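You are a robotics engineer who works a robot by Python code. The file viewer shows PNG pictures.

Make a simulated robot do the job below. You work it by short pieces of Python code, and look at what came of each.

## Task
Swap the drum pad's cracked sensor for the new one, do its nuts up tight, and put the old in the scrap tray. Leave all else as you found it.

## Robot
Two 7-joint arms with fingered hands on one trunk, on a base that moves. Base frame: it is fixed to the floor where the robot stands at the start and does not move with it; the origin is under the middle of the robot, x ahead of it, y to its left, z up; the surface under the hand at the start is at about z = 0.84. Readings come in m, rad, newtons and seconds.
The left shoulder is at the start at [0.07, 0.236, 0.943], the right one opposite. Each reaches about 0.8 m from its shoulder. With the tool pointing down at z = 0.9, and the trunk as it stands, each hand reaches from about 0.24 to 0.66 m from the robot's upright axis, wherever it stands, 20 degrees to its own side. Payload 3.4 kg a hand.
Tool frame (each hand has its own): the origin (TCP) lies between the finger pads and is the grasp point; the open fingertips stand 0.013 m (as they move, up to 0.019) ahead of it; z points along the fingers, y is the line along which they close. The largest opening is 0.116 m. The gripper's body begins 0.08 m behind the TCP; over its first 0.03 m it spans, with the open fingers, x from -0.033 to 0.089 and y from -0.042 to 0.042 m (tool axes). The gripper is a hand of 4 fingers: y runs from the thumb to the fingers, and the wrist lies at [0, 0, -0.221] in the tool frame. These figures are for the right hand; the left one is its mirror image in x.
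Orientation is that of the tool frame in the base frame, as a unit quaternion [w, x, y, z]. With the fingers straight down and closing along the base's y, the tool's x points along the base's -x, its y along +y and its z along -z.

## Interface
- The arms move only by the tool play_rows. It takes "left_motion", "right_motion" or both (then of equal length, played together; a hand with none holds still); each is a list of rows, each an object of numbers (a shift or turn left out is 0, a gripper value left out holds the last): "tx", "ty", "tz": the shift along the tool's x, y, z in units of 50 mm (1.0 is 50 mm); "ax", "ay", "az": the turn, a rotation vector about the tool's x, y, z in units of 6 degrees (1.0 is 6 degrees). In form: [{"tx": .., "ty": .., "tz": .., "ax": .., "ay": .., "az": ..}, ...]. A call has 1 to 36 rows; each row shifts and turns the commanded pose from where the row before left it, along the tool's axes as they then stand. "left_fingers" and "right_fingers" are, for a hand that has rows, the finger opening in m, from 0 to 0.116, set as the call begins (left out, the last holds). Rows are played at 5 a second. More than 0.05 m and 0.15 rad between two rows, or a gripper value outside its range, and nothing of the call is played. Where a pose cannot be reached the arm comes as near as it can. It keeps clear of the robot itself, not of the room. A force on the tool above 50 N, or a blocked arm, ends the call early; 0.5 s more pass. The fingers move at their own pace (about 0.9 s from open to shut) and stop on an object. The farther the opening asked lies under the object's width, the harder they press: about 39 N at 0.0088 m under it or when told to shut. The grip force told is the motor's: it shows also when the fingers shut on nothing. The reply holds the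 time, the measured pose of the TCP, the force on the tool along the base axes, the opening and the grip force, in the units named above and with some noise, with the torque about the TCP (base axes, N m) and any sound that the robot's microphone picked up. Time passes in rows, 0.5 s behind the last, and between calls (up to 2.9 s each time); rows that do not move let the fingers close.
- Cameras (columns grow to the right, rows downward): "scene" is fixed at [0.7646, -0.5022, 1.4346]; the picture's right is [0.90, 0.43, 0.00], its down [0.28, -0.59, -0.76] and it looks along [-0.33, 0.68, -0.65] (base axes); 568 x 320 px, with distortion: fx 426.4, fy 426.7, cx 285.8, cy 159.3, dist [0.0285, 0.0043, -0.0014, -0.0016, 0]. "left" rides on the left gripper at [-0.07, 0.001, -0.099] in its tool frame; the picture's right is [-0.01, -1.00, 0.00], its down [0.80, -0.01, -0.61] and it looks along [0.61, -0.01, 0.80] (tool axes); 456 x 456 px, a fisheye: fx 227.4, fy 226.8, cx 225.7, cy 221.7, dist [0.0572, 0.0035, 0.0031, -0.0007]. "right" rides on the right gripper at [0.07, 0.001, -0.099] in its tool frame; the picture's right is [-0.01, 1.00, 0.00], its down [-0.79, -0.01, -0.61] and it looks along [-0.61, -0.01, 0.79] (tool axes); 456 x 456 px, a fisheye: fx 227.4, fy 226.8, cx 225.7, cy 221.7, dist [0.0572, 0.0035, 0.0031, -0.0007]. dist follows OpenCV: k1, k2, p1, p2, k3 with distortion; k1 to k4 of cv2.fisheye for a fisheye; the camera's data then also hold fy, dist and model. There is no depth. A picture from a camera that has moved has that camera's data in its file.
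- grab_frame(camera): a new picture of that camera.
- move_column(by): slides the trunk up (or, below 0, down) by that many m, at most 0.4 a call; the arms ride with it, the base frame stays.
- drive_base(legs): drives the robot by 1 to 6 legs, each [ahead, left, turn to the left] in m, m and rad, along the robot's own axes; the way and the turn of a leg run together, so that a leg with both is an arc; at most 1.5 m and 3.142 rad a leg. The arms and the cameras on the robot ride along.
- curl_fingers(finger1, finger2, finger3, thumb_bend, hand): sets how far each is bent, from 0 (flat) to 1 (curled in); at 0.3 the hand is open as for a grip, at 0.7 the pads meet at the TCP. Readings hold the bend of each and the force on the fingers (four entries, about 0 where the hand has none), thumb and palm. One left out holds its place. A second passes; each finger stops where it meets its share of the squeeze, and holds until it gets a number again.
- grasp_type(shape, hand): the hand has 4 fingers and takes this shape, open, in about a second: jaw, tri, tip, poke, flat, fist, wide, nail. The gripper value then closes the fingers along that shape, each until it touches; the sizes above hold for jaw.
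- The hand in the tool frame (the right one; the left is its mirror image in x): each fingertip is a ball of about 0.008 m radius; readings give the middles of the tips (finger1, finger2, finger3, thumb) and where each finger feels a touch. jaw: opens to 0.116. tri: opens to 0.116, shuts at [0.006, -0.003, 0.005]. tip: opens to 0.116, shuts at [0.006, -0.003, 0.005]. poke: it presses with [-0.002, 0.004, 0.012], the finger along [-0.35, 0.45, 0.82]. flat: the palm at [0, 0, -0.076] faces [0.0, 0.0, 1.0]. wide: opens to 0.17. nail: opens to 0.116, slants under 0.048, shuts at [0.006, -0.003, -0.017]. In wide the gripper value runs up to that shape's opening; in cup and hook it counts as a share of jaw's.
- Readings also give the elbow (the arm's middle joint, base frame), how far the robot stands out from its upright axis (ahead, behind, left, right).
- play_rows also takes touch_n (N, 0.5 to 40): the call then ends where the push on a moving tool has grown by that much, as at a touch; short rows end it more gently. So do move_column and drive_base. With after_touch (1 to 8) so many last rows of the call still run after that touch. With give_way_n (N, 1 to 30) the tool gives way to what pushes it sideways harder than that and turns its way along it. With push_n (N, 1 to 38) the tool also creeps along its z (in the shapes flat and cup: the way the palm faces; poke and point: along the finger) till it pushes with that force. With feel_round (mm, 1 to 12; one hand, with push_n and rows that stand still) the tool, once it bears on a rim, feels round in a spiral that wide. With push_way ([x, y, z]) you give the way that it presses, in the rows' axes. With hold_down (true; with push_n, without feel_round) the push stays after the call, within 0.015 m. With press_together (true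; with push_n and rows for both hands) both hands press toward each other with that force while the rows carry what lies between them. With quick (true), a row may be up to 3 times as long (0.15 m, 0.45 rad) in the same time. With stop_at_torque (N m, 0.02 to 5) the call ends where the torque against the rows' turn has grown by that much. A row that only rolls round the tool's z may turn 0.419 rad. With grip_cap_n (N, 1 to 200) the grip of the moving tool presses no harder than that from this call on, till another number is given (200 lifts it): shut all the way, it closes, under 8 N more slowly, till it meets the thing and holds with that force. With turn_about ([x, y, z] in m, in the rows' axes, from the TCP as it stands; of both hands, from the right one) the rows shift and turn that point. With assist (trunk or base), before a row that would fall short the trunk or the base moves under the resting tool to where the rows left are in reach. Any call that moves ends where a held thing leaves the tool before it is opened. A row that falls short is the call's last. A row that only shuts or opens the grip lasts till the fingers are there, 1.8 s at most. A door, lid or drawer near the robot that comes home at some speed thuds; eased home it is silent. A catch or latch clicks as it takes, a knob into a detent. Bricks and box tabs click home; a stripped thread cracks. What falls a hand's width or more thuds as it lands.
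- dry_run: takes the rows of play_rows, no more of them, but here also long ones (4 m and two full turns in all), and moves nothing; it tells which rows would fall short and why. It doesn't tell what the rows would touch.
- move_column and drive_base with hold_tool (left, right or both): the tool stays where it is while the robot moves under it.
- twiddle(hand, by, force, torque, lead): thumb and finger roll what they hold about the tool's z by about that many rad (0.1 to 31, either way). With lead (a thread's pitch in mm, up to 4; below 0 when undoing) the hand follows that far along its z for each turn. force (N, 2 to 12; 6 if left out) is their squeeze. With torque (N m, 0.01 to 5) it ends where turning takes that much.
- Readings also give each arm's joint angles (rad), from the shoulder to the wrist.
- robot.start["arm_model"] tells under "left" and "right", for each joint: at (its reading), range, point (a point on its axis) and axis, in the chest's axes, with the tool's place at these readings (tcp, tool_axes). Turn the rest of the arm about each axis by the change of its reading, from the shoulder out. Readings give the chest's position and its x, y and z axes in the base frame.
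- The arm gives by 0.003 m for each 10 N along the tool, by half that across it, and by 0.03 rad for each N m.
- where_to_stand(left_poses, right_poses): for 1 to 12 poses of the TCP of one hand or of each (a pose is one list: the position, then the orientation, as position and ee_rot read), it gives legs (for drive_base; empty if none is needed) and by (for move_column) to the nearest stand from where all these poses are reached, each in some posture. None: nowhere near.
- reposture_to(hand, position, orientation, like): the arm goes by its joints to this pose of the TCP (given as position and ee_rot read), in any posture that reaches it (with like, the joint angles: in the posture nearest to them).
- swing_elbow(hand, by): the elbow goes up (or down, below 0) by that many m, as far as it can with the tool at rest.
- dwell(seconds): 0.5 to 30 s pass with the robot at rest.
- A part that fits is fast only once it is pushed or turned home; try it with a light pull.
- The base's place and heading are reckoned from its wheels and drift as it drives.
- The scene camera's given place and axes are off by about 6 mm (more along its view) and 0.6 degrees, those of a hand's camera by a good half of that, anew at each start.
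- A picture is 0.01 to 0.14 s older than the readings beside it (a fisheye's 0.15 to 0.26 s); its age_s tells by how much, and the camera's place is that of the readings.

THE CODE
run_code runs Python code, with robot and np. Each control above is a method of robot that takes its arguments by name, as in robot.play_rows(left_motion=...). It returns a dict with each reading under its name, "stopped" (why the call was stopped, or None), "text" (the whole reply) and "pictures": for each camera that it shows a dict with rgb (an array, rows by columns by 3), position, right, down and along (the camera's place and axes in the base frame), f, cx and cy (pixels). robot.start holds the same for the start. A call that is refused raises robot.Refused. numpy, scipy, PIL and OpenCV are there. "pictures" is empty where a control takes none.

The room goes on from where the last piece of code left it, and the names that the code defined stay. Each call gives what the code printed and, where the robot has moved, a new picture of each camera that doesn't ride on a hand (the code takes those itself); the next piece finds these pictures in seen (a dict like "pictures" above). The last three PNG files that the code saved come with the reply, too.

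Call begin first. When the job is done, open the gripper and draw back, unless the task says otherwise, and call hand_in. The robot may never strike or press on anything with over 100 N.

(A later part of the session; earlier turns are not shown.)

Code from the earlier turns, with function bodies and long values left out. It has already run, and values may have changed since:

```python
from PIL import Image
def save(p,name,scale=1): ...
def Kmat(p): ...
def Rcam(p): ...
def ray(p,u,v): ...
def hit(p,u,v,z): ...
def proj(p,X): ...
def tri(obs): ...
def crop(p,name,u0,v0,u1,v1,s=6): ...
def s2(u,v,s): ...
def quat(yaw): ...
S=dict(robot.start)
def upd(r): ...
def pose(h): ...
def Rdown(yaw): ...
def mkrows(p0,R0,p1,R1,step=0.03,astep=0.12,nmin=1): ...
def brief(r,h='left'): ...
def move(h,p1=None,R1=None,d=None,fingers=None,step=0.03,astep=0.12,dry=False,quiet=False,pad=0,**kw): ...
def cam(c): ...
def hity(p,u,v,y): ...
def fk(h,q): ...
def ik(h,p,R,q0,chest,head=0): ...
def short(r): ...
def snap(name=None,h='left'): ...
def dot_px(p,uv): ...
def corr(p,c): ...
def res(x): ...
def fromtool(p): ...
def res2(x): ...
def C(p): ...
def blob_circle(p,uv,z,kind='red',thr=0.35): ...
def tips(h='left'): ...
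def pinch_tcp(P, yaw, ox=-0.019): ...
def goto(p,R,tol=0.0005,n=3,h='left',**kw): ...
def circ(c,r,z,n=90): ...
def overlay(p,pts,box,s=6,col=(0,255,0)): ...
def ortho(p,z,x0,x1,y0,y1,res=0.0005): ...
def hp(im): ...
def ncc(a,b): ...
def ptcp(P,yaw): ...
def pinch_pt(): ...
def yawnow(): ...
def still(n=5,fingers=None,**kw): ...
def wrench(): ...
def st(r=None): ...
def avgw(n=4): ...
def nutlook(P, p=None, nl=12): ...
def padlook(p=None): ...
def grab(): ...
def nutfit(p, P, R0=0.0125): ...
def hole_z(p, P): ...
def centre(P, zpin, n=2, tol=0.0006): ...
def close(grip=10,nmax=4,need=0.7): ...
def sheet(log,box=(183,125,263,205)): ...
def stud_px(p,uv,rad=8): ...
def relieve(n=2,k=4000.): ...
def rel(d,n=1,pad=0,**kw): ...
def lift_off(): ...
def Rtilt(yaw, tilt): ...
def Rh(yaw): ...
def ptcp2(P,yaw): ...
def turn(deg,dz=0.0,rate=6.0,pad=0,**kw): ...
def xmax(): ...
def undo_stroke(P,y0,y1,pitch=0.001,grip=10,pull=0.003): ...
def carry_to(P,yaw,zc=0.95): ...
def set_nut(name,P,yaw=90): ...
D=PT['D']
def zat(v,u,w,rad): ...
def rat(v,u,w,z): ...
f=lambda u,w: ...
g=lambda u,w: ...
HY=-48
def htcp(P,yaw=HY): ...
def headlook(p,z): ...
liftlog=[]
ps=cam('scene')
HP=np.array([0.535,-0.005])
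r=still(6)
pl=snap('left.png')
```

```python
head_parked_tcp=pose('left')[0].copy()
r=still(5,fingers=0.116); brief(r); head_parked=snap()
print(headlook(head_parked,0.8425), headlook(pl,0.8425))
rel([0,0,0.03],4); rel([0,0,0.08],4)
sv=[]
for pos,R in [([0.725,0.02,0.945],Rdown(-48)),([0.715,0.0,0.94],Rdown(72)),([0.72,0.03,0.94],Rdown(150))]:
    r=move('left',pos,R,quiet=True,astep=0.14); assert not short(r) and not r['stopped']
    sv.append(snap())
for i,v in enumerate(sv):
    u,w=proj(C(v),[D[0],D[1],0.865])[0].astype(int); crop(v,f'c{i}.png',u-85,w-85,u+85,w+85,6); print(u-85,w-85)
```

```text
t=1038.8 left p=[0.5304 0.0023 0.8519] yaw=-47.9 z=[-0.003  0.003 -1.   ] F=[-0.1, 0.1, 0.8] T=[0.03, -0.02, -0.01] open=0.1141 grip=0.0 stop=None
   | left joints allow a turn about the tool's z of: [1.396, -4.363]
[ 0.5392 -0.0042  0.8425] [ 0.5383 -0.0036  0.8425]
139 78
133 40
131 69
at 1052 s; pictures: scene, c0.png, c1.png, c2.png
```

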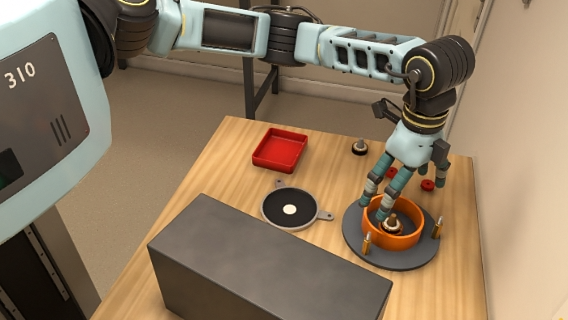

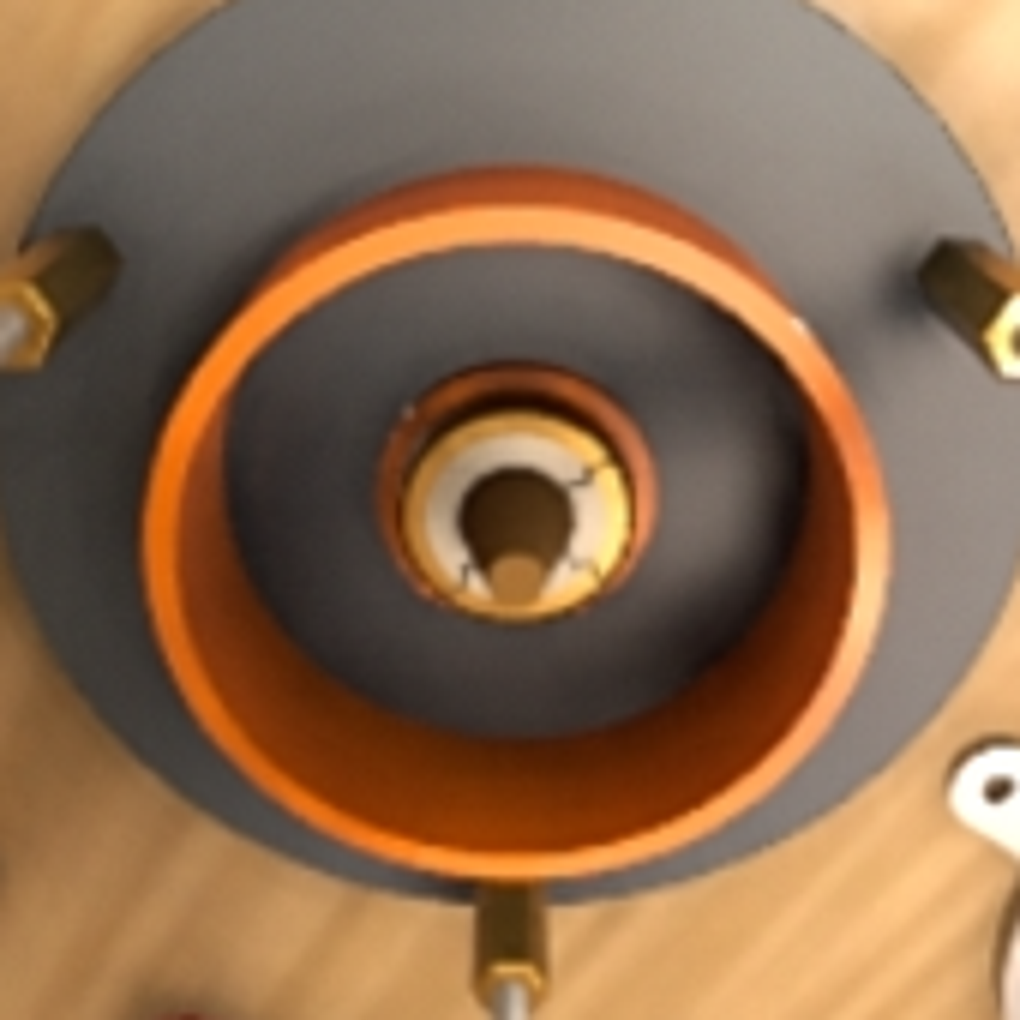

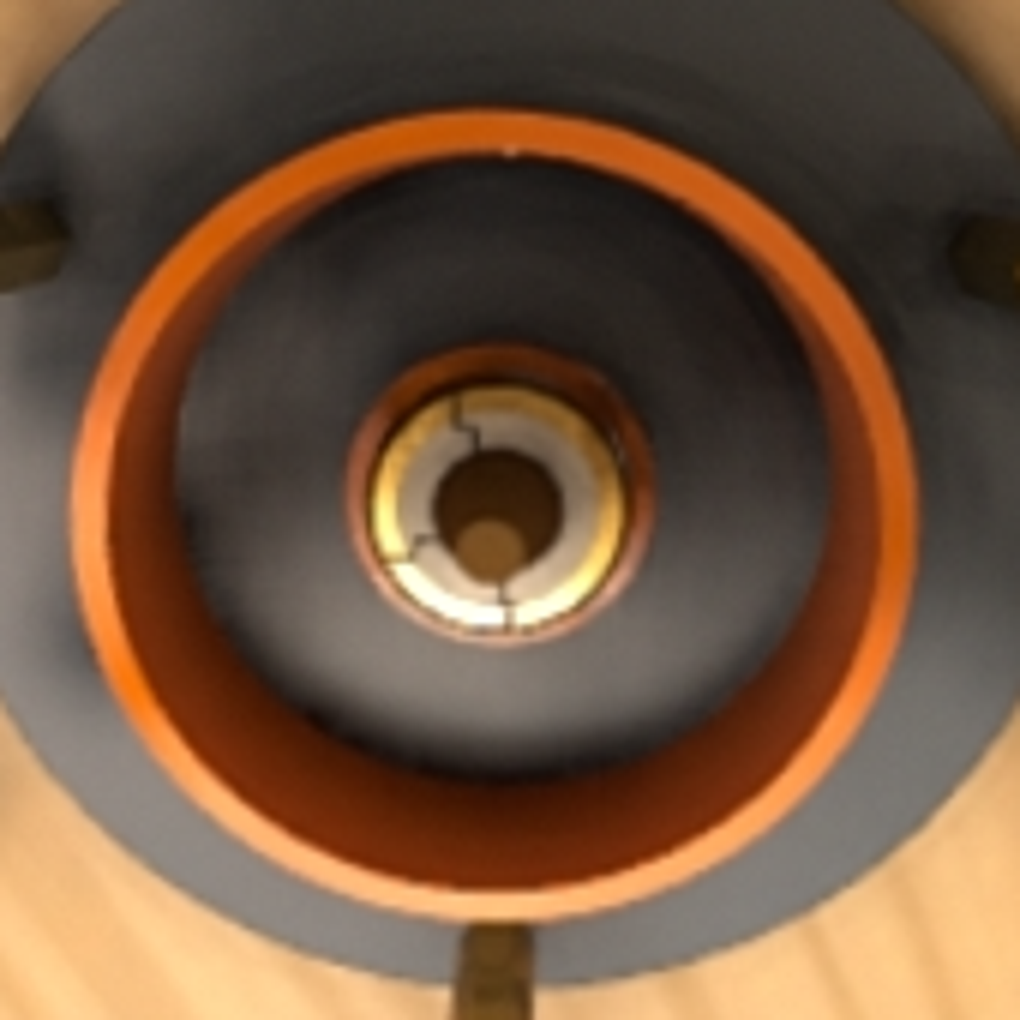

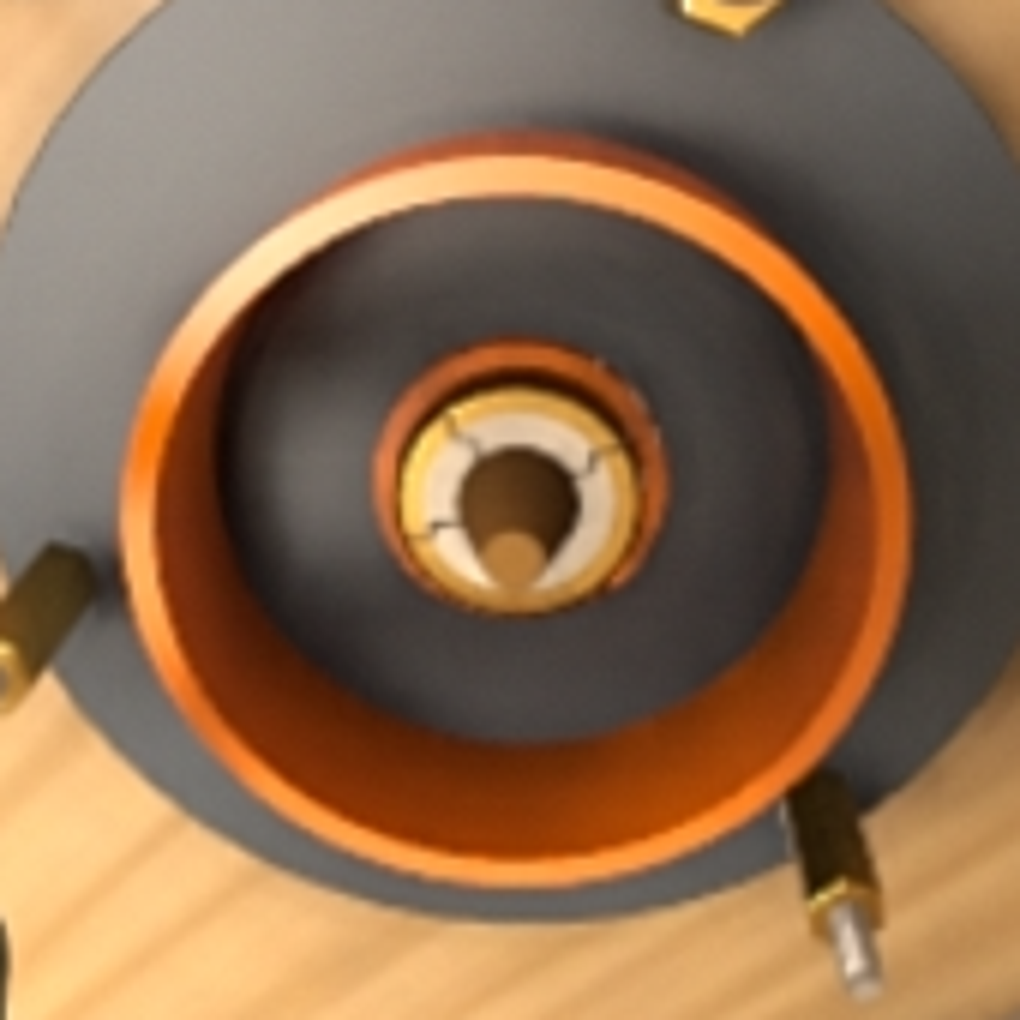

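```python
org=[(139,78),(133,40),(131,69)]
def sp(i,u,w): return (C(sv[i]),org[i][0]+(u+.5)/6-.5,org[i][1]+(w+.5)/6-.5)
print('tip',tri([sp(0,517,578),sp(1,490,550),sp(2,516,561)]))
print('disc',tri([sp(0,517,515),sp(1,498,508),sp(2,519,500)]))
print('ring',tri([sp(0,517,497),sp(1,501,497),sp(2,521,476)]))
def wid(i,a,b,z): 
    return np.linalg.norm(hit(*sp(i,*a),z)-hit(*sp(i,*b),z))
print('tip d',wid(1,(458,550),(522,550),0.883),'cone base',wid(1,(435,510),(563,510),0.862),'disc',wid(1,(370,508),(626,508),0.862),'ring',wid(1,(346,497),(656,497),0.853))
print('shell in',wid(1,(108,520),(882,520),0.885),'out',wid(1,(70,520),(920,520),0.885))
v=C(sv[0]); Image.fromarray(overlay(v,[circ(D,0.05,0.885),circ(D,0.0455,0.885),circ(D,0.0455,0.849),circ(D,0.0165,0.862,40),circ(D,0.021,0.853,40),circ(D,0.008,0.862,20)],(139,78,309,248),6)).save('m.png')
r=move('left',[0.62,0.15,0.95],Rdown(-90),quiet=True,astep=0.14); nv=[snap()]
r=move('left',[0.60,0.16,0.91],Rtilt(-90,20),quiet=True); nv.append(snap()); brief(r)
for i,v in enumerate(nv):
    u,w=proj(C(v),[0.6,0.22,0.855])[0].astype(int); crop(v,f'c{i}.png',u-45,w-45,u+45,w+45,10); print(u-45,w-45)
```

```text
tip (array([0.7168, 0.0274, 0.8844]), [0.7, 1.4, 1.0])
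disc (array([0.7167, 0.0273, 0.8625]), [0.6, 1.1, 0.7])
ring (array([0.7164, 0.0274, 0.8544]), [0.4, 1.0, 0.8])
tip d 0.00755613032009313 cone base 0.016871387053885193 disc 0.03377169693956183 ring 0.042809035264826115
shell in 0.09094998924145013 out 0.10025045290438654
t=1056.2 left p=[0.6387 0.1281 0.9461] yaw=-113.0 z=[ 0.008  0.003 -1.   ] F=[0.2, 0.2, 0.4] T=[0.03, 0.01, 0.01] open=0.1141 grip=0.1 stop=None
   | left hand out of reach, approached as far as the arm can: row 1 (row 1: joint 6, 7 at its end (1 is at the shoulder); short by 0.011 m and 0.105 rad)
   | left joints allow a turn about the tool's z of: [6.109, 0.0]
245 167
244 167
at 1056 s; pictures: scene, m.png, c0.png, c1.png
```

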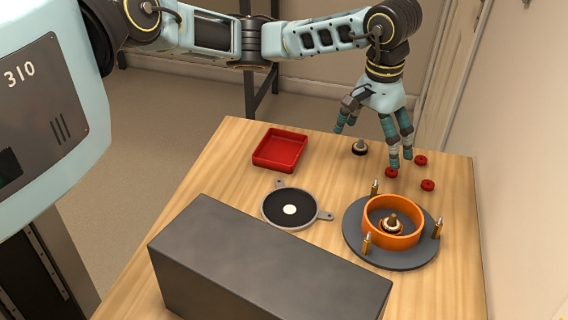

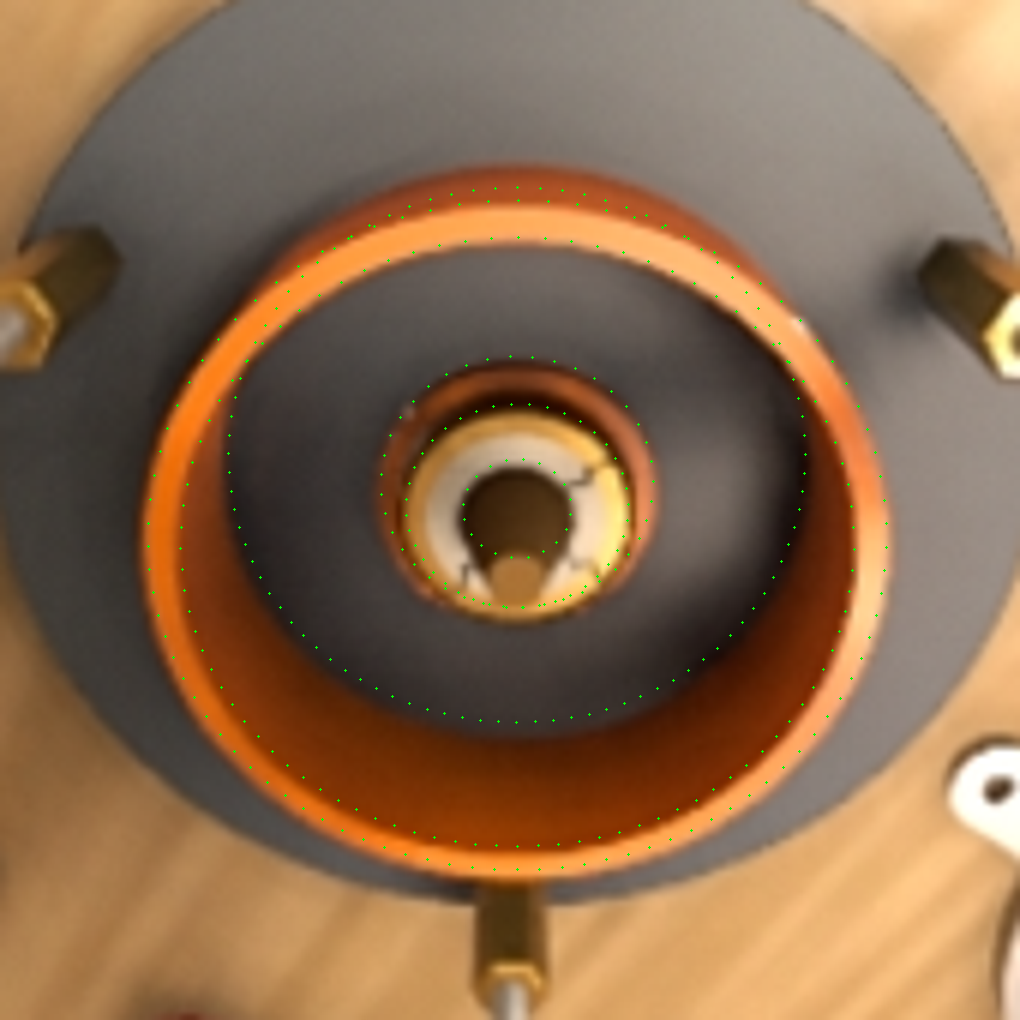

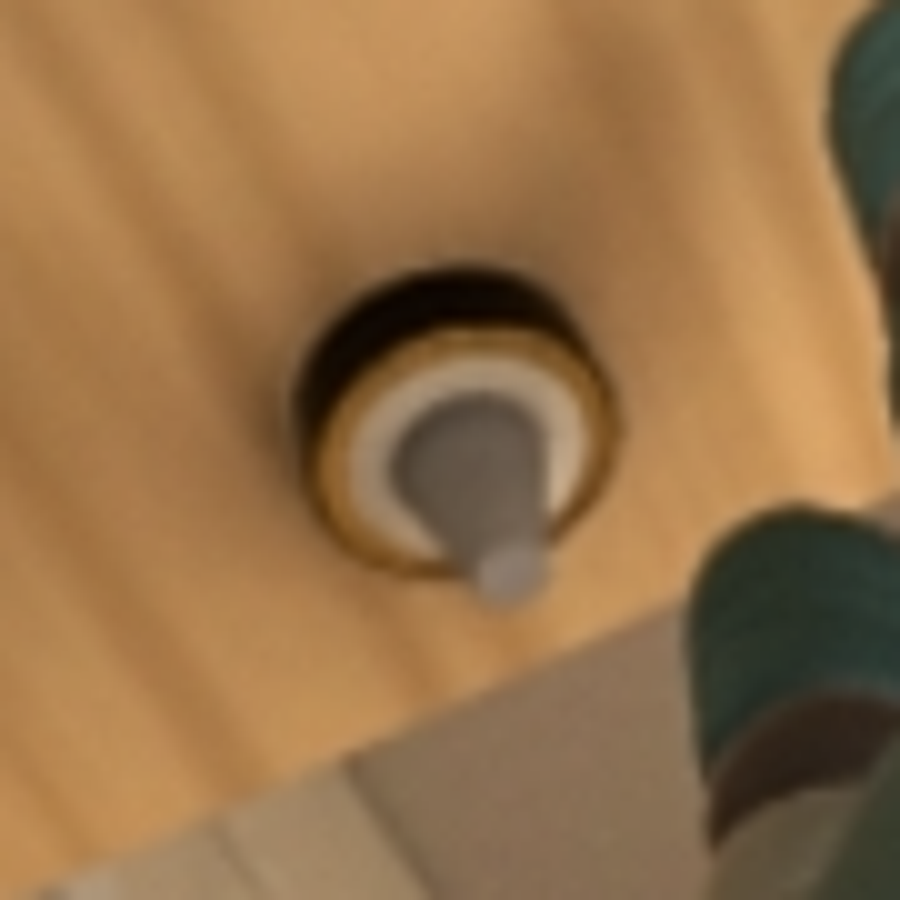

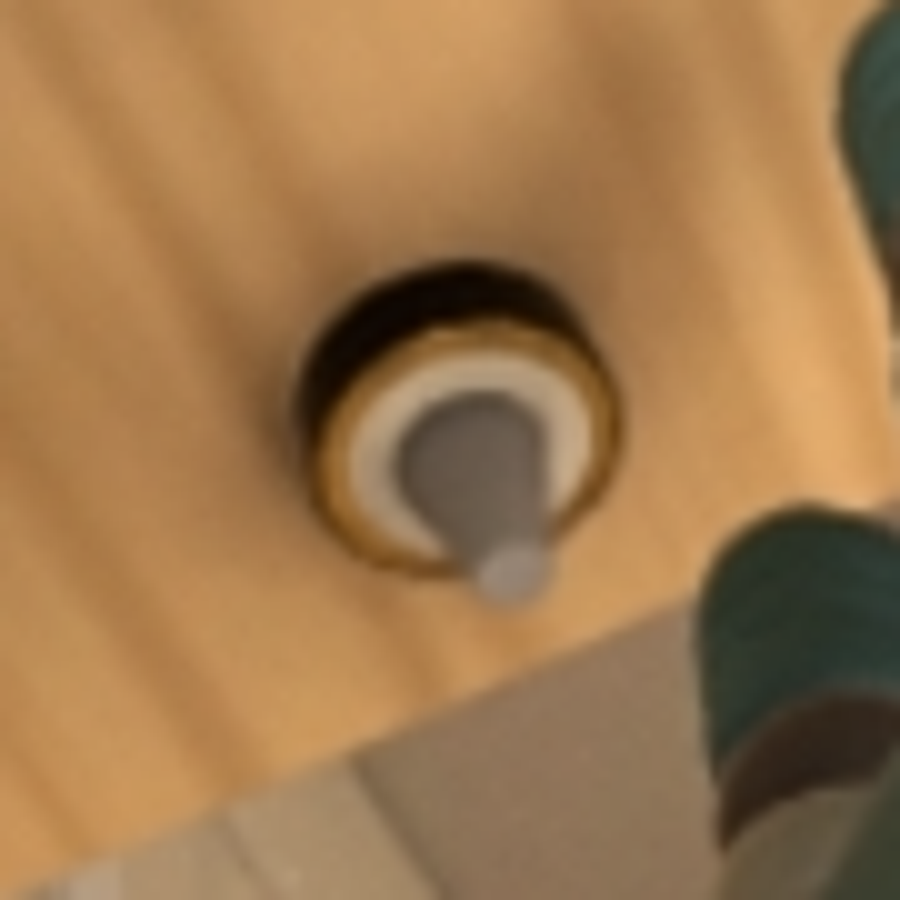

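```python
def yawun():
    y=yawnow(); est=90+np.degrees(S['left_joint angles'][6]-0.4); return y+360*round((est-y)/360)
def spin_to(yaw):
    while abs(yaw-yawun())>120:
        y=yawun()+np.sign(yaw-yawun())*90
        r=move('left',None,Rdown(y),quiet=True,astep=0.14); assert not short(r) and not r['stopped']
r=move('left',d=[0.0,-0.02,0.04],quiet=True)
r=upd(robot.grasp_type(shape='tip',hand='left'))
print(yawun()); spin_to(72)
SEN=np.array([0.7171,0.0270,0.8844])
TILT=30
goto(ptcp2([SEN[0],SEN[1],0.95],72),Rh(72),n=1,fingers=0.024); print(S['left_joint angles'],xmax())
for P in ([0.445,0.135,0.87],[0.6,0.22,0.8675]): move('left',ptcp2(P,72),Rh(72),dry=True)
goto(ptcp2([SEN[0],SEN[1],0.90],72),Rh(72),n=1,step=0.01,touch_n=4)
pl=snap('left.png'); print(tips())
Image.fromarray(overlay(C(pl),[circ(SEN,0.0038,0.8844,12),circ(SEN,0.017,0.8625,30),circ(SEN,0.0455,0.885)],(140,70,310,240),6)).save('m.png')
ps=cam('scene'); crop(ps,'c1.png',330,120,480,270,7)
```

```text
246.9997701184542
t=1064.3 left p=[0.7148 0.014  0.964 ] yaw=72.1 z=[-0.153 -0.47  -0.869] F=[0.8, 0.5, 0.2] T=[0.0, 0.0, -0.01] open=0.0236 grip=0.0 stop=None
   | left joints allow a turn about the tool's z of: [2.967, -2.967]
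[0.97, 0.885, -0.677, 1.299, -1.51, 1.861, 0.023] 0.797
every row is in reach
left fingertips at the last pose, as now bent (base frame): [[0.425, 0.138, 0.868], [0.414, 0.107, 0.887], [0.451, 0.095, 0.887], [0.462, 0.125, 0.868]]
every row is in reach
left fingertips at the last pose, as now bent (base frame): [[0.58, 0.224, 0.865], [0.569, 0.193, 0.884], [0.606, 0.181, 0.884], [0.617, 0.211, 0.865]]
t=1067.4 left p=[0.7136 0.0134 0.9123] yaw=72.0 z=[-0.152 -0.48  -0.864] F=[-0.2, 0.1, -0.7] T=[0.02, 0.0, 0.02] open=0.0236 grip=0.0 stop=None
   | left joints allow a turn about the tool's z of: [2.793, -2.967]
[[ 0.6996  0.032   0.8989]
 [ 0.6894  0.0012  0.9178]
 [ 0.7258 -0.0109  0.9191]
 [ 0.7366  0.0193  0.8993]]
at 1068 s; pictures: scene, left.png, m.png, c1.png
```

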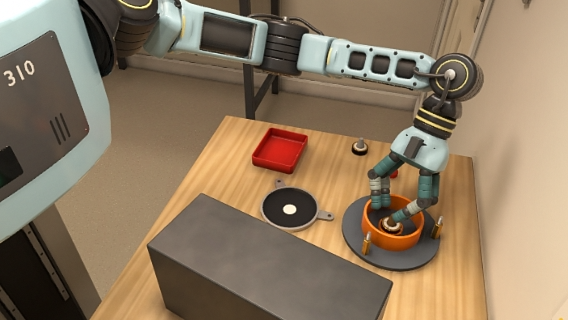

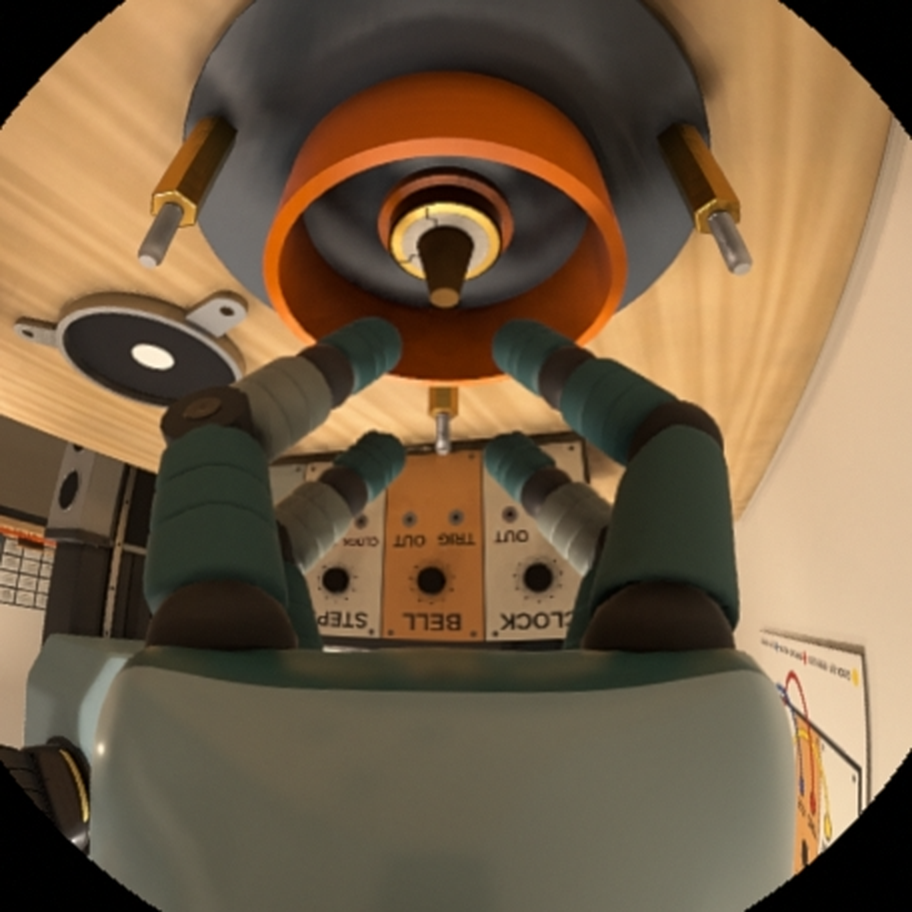

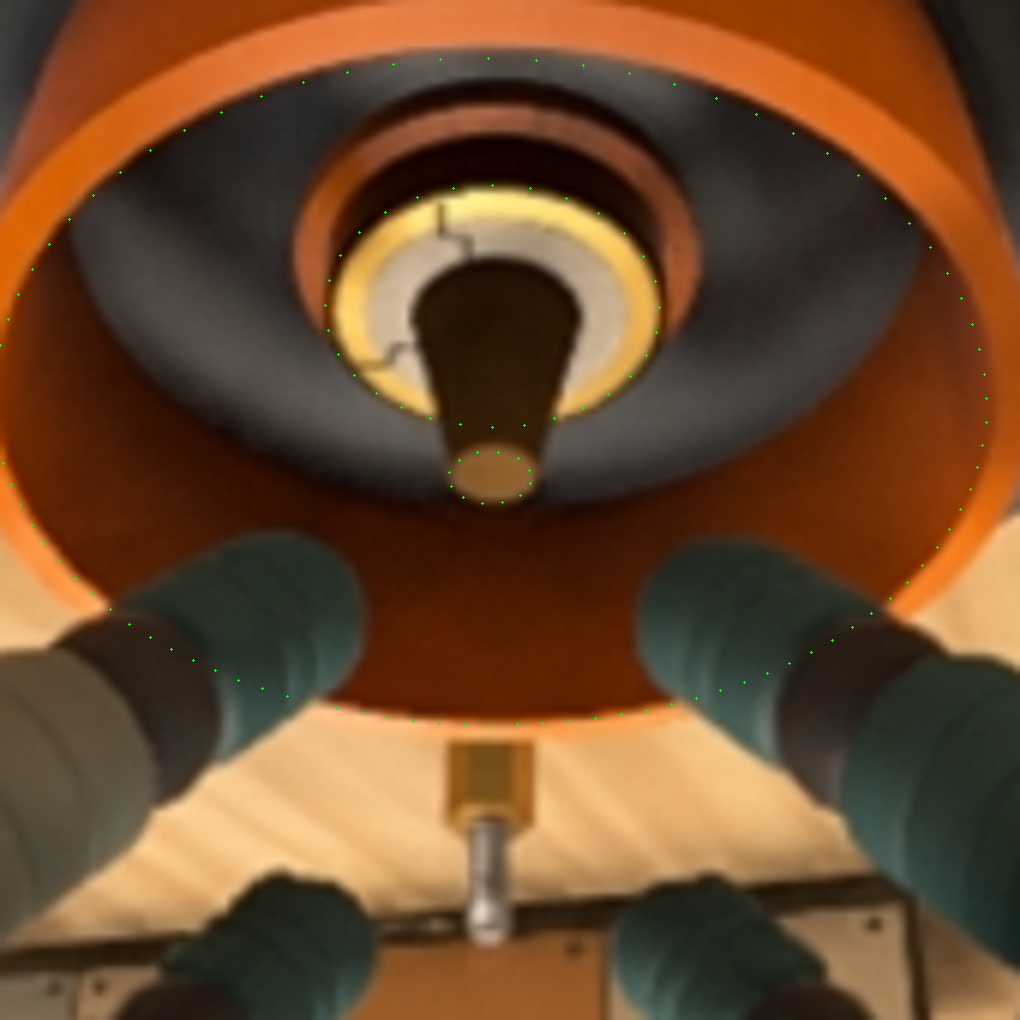

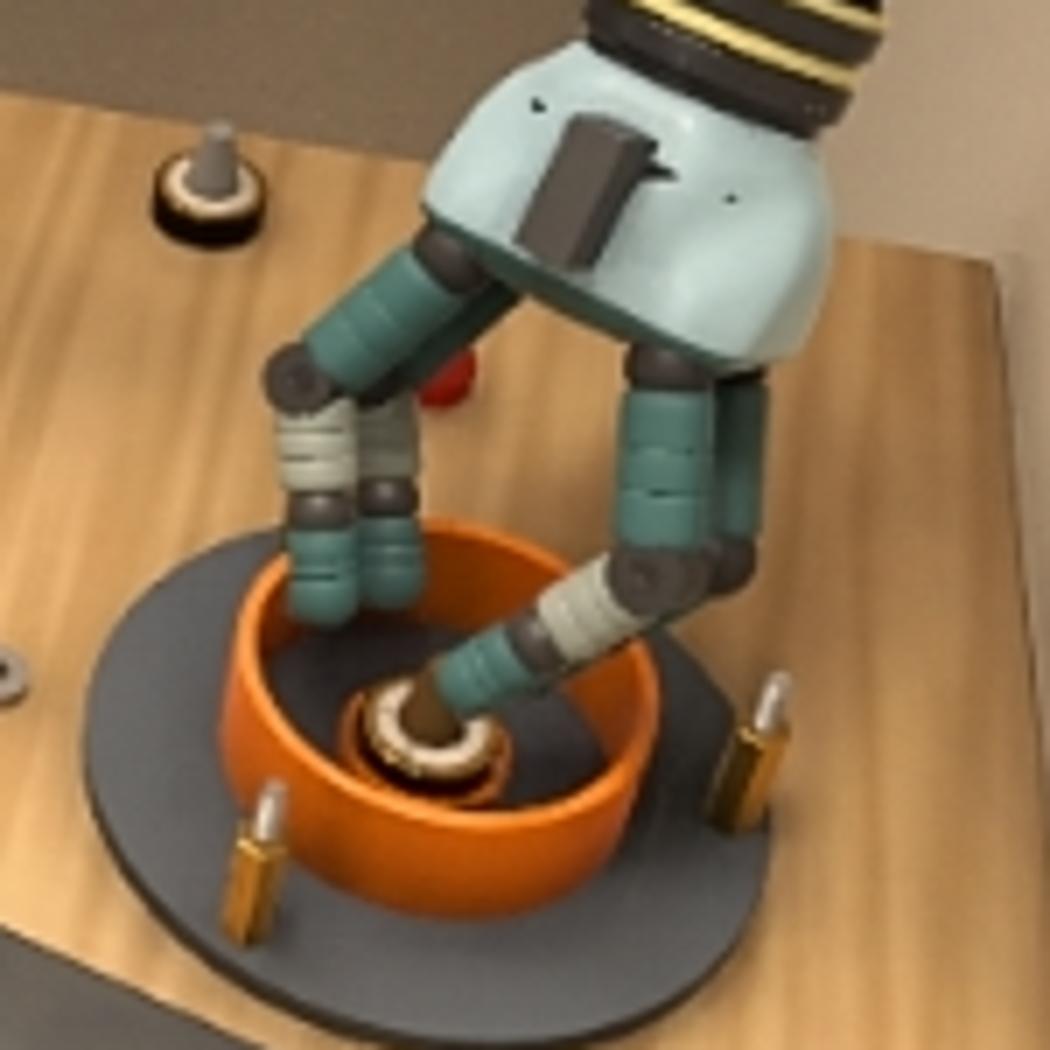

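```python
e=np.r_[SEN[:2],0.8765]-pinch_pt(); r=rel(e,12,2,touch_n=2.5); st(r); print(tips())
sen_ref_open=snap('left.png')
assert not r['stopped']
r=close(9); st(r); print(S['left_touch'],S['left_fingertips'],S['left_mean force'])
sen_ref=snap('left2.png')
```

```text
pin=[0.7156 0.0273 0.8783] yaw=72.0 F=[-0.2 -0.1  1.1] T=[-0.023  0.012  0.018] open=0.0236 grip=0.1 ff=[0.1, 0.1, 0.0, 0.0, 0.1, 0.0] 
[[ 0.697   0.0328  0.878 ]
 [ 0.6868  0.002   0.8969]
 [ 0.7232 -0.0101  0.8982]
 [ 0.734   0.0201  0.8784]]
pin=[0.7156 0.0276 0.878 ] yaw=72.0 F=[0.1 0.  1. ] T=[-0.023  0.016  0.021] open=0.0052 grip=8.8 ff=[8.6, 0.1, 0.1, 0.0, 8.6, 0.0] 
[[-0.0185, 0.0049, 0.0059], None, None, [-0.0184, -0.0065, 0.0055]] [[-0.0188, 0.0098, 0.0045], [0.0187, 0.0065, 0.0035], [0.0195, -0.0047, 0.004], [-0.0185, -0.0107, 0.0039]] [0.25, -0.01, 0.28]
at 1074 s; pictures: scene, left.png, left2.png
```

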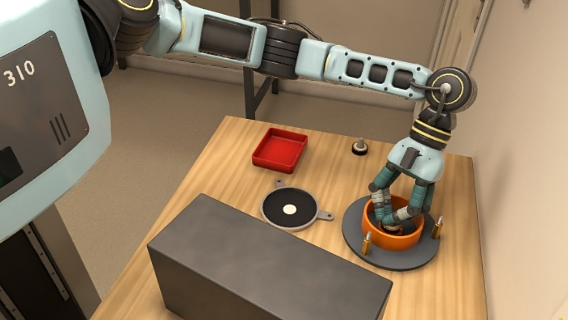

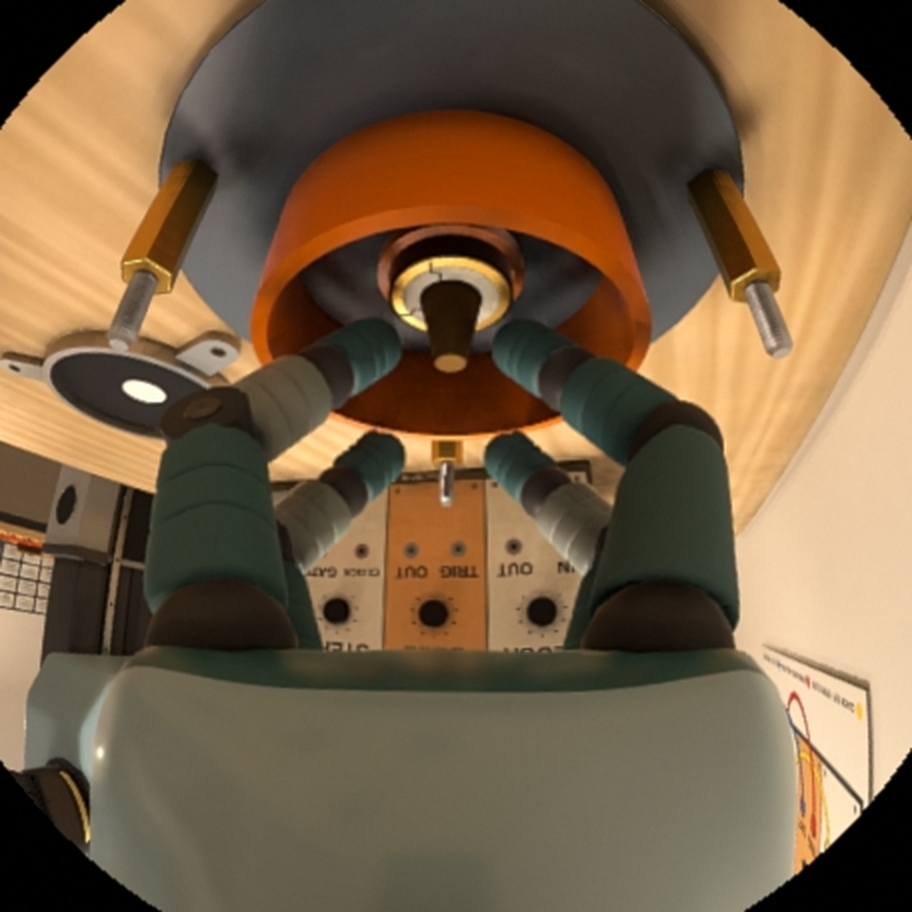

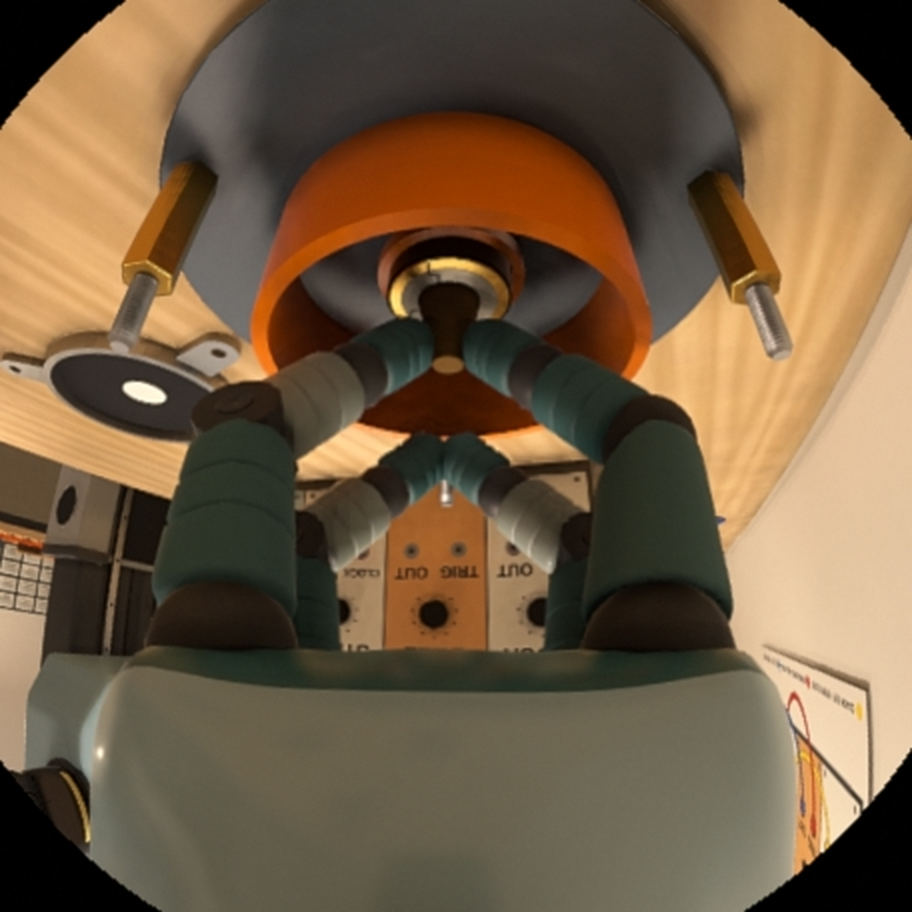

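```python
log=[]
for i in range(3):
    r=rel([0,0,0.004],2,4,touch_n=4); st(r); log.append(grab())
    if r['stopped']: break
if not r['stopped']: r=rel([0,0,0.06],8,4); st(r); print(S['left_mean force'],S['left_touch'])
log.append(grab()); sheet(log,(173,100,273,200))
old_held=snap('left.png'); ps=cam('scene'); crop(ps,'c1.png',330,120,480,270,7)
```

```text
pin=[0.716  0.0285 0.8815] yaw=72.0 F=[ 0.3  0.2 -0.3] T=[0.001 0.003 0.003] open=0.0051 grip=9.1 ff=[8.5, 0.0, 0.0, 0.0, 8.4, 0.1] 
pin=[0.7176 0.0282 0.8867] yaw=72.0 F=[ 0.3  0.  -0.3] T=[-0.026  0.023  0.054] open=0.0052 grip=9.2 ff=[8.9, 0.1, 0.1, 0.0, 9.0, 0.1] 
pin=[0.7167 0.0269 0.89  ] yaw=72.0 F=[-0.4  0.  -0.6] T=[-0.002 -0.008 -0.005] open=0.0052 grip=8.9 ff=[8.9, 0.1, 0.0, 0.0, 8.9, 0.0] 
pin=[0.7162 0.0284 0.949 ] yaw=72.3 F=[-0.3 -0.7 -0.1] T=[-0.009  0.016  0.009] open=0.005 grip=9.4 ff=[8.5, 0.1, 0.1, 0.0, 8.9, 0.0] 
[0.02, -0.16, -0.05] [[-0.0193, 0.0042, 0.0063], None, None, [-0.0189, -0.0067, 0.0064]]
at 1081 s; pictures: scene, m.png, left.png, c1.png
```

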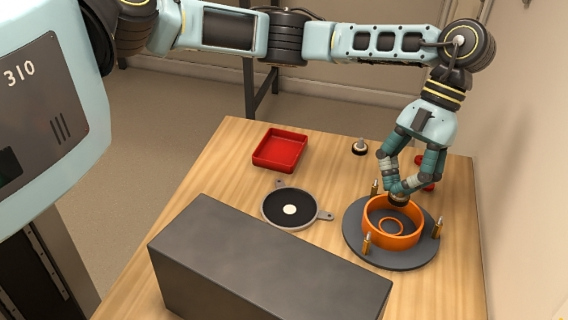

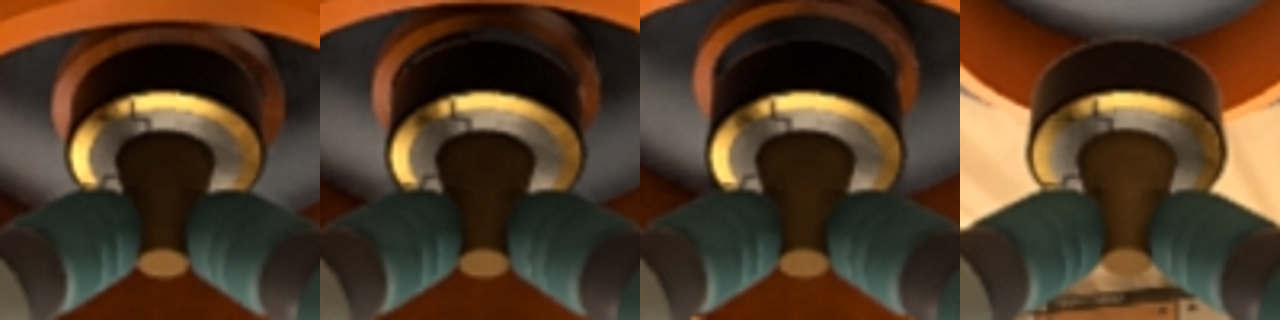

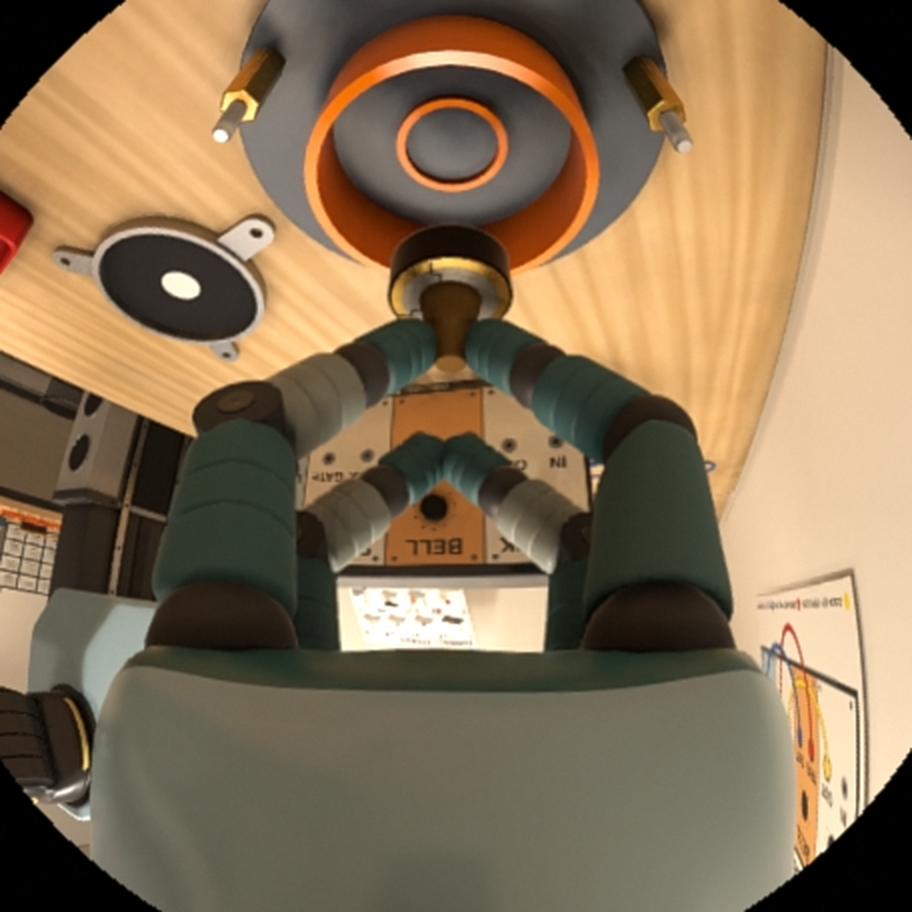

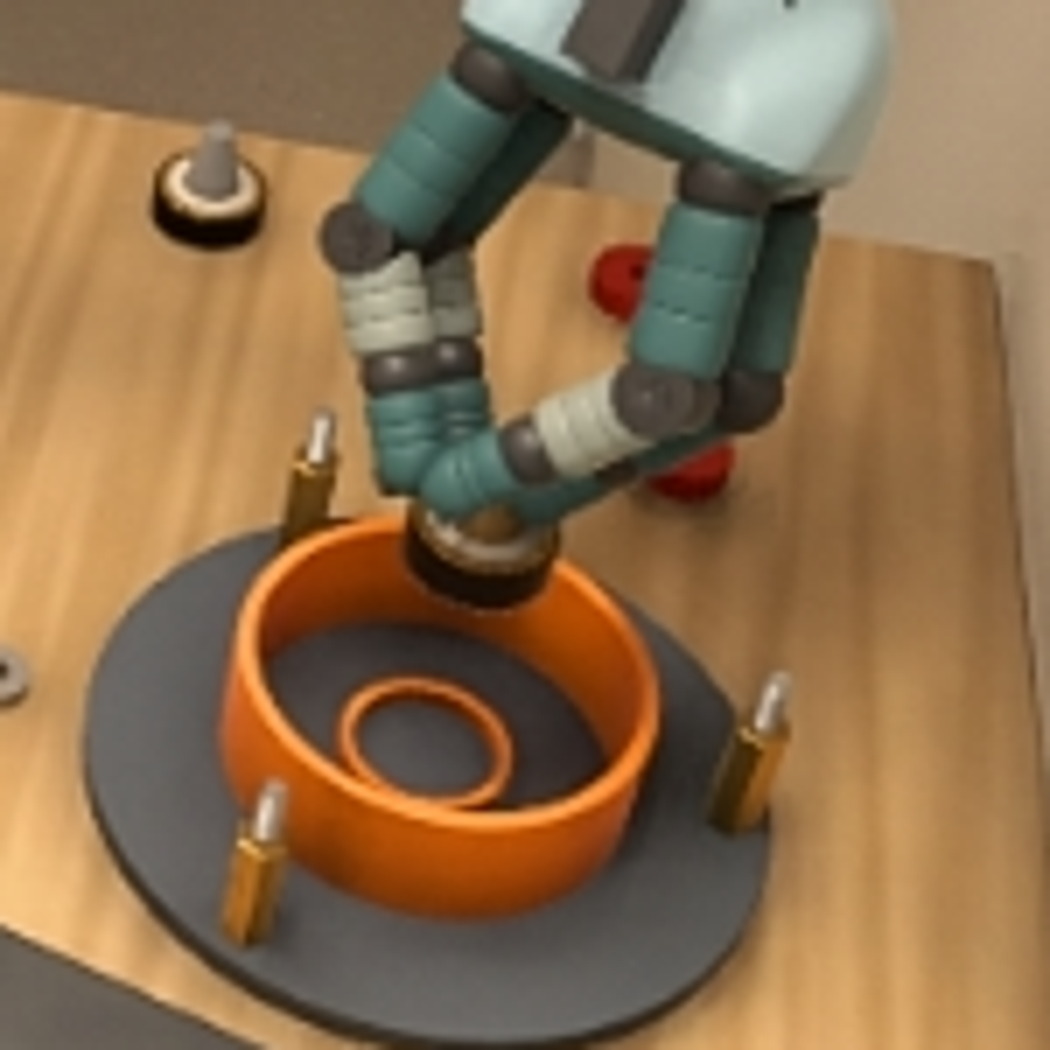

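```python
TR=np.array([0.443,0.137])
goto(ptcp2([TR[0],TR[1],0.945],72),Rh(72),n=1,step=0.015)
pl=snap('left.png')
goto(ptcp2([TR[0],TR[1],0.885],72),Rh(72),n=0,step=0.01,touch_n=3)
r=rel([0,0,-0.018],18,touch_n=2.0); st(r)
pl=snap('left2.png')
```

```text
t=1086.2 left p=[0.4389 0.1238 0.9588] yaw=71.9 z=[-0.157 -0.474 -0.866] F=[0.4, -0.2, 0.9] T=[-0.04, -0.02, 0.02] open=0.0048 grip=9.1 stop=None
   | left joints allow a turn about the tool's z of: [2.618, -4.014]
t=1089.7 left p=[0.4394 0.124  0.8977] yaw=71.9 z=[-0.151 -0.473 -0.868] F=[-0.3, -0.3, 0.1] T=[0.02, -0.04, -0.01] open=0.0048 grip=8.7 stop=None
   | left joints allow a turn about the tool's z of: [2.443, -4.363]
pin=[0.4428 0.1376 0.8724] yaw=71.9 F=[ 0.5 -0.7  1.4] T=[ 0.01  -0.037 -0.01 ] open=0.0048 grip=9.0 ff=[8.9, 0.0, 0.0, 0.1, 9.0, 0.0] stopped in row 14 (left hand): the force on the tool changed by as much as was asked; the commanded pose now lies on the row's line, as far along as the tool got
at 1094 s; pictures: scene, left.png, left2.png
```

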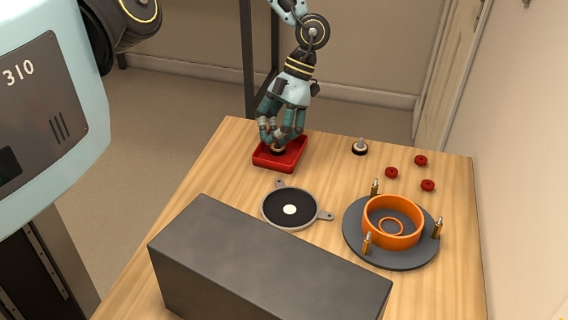

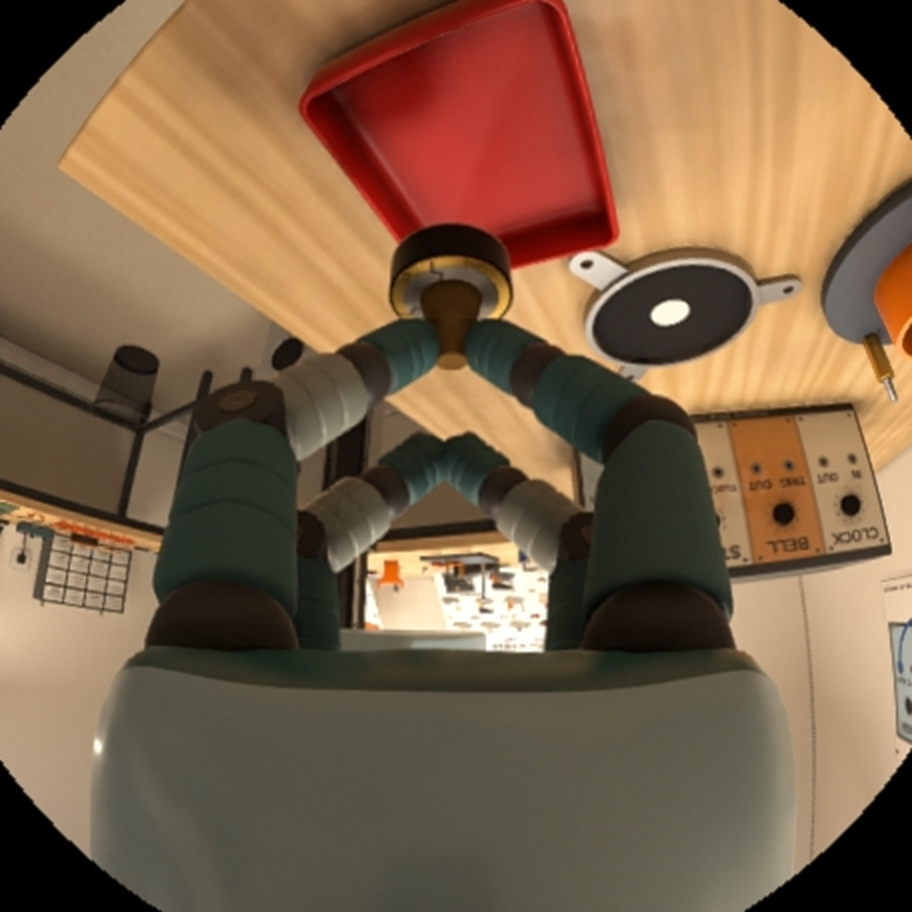

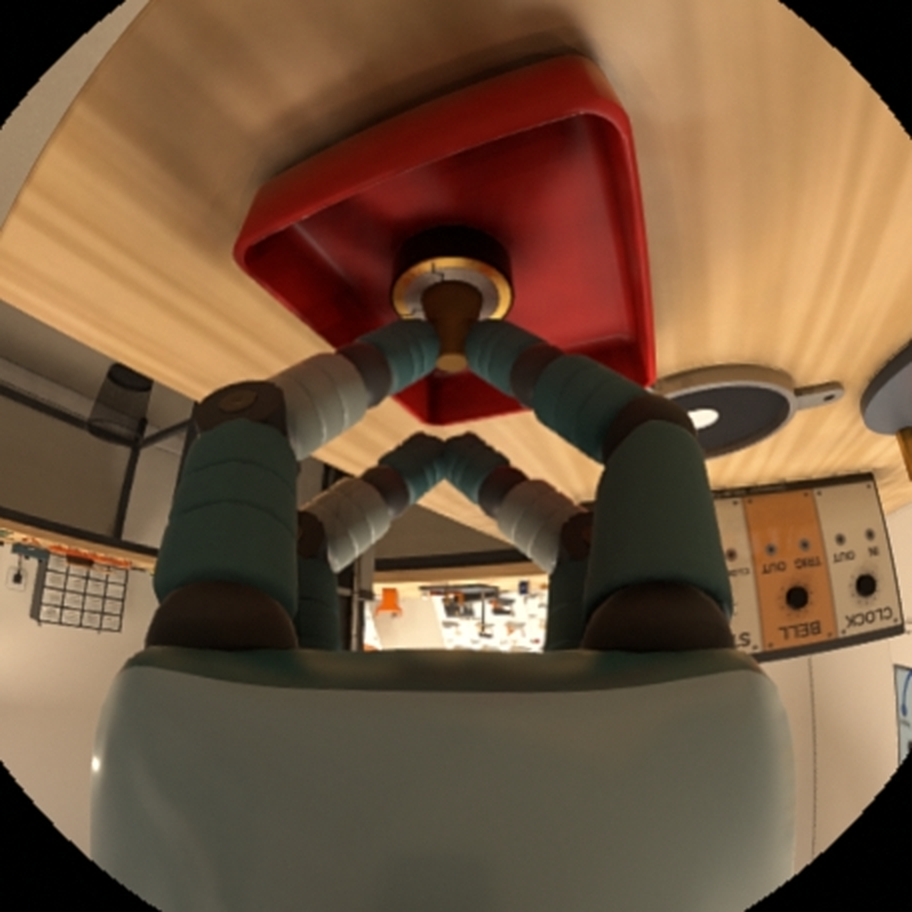

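```python
r=still(5,fingers=0.024); brief(r)
rel([0,0,0.03],4); rel([0,0,0.04],3)
X,e=tri([(C(nv[0]),245+51.2-.5,167+57.3-.5),(C(sv[0]),*proj(C(sv[0]),[0.6,0.22,0.876])[0])]) 
NS=hit(C(nv[0]),245+51.2-.5,167+57.3-.5,0.876); NS2=hit(C(nv[0]),245+46.8-.5,167+45.2-.5,0.854); print(NS,NS2)
goto(ptcp2([NS[0],NS[1],0.94],72),Rh(72),n=0,step=0.02)
goto(ptcp2([NS[0],NS[1],0.892],72),Rh(72),n=1,step=0.01,touch_n=4)
pl=snap('left.png')
Image.fromarray(overlay(C(pl),[circ(NS,0.0038,0.876,12),circ(NS,0.017,0.854,30),circ(NS,0.017,0.8405,30)],(170,70,280,180),9)).save('m.png')
```

```text
t=1095.3 left p=[0.4383 0.1239 0.8856] yaw=71.9 z=[-0.151 -0.473 -0.868] F=[-0.3, 0.0, 0.6] T=[-0.03, 0.02, -0.01] open=0.0249 grip=0.0 stop=None
   | left joints allow a turn about the tool's z of: [2.443, -4.363]
[0.5988 0.2197 0.876 ] [0.5984 0.2203 0.854 ]
t=1100.0 left p=[0.596  0.2065 0.9525] yaw=72.4 z=[-0.156 -0.48  -0.863] F=[0.6, 0.1, -1.3] T=[-0.03, 0.01, 0.04] open=0.0249 grip=0.1 stop=None
   | left joints allow a turn about the tool's z of: [2.443, -3.491]
t=1103.2 left p=[0.5938 0.2073 0.9058] yaw=71.7 z=[-0.154 -0.476 -0.866] F=[-0.7, 0.3, -0.4] T=[0.0, -0.02, -0.03] open=0.0249 grip=0.1 stop=None
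   | left joints allow a turn about the tool's z of: [2.443, -3.491]
at 1104 s; pictures: scene, left.png, m.png
```

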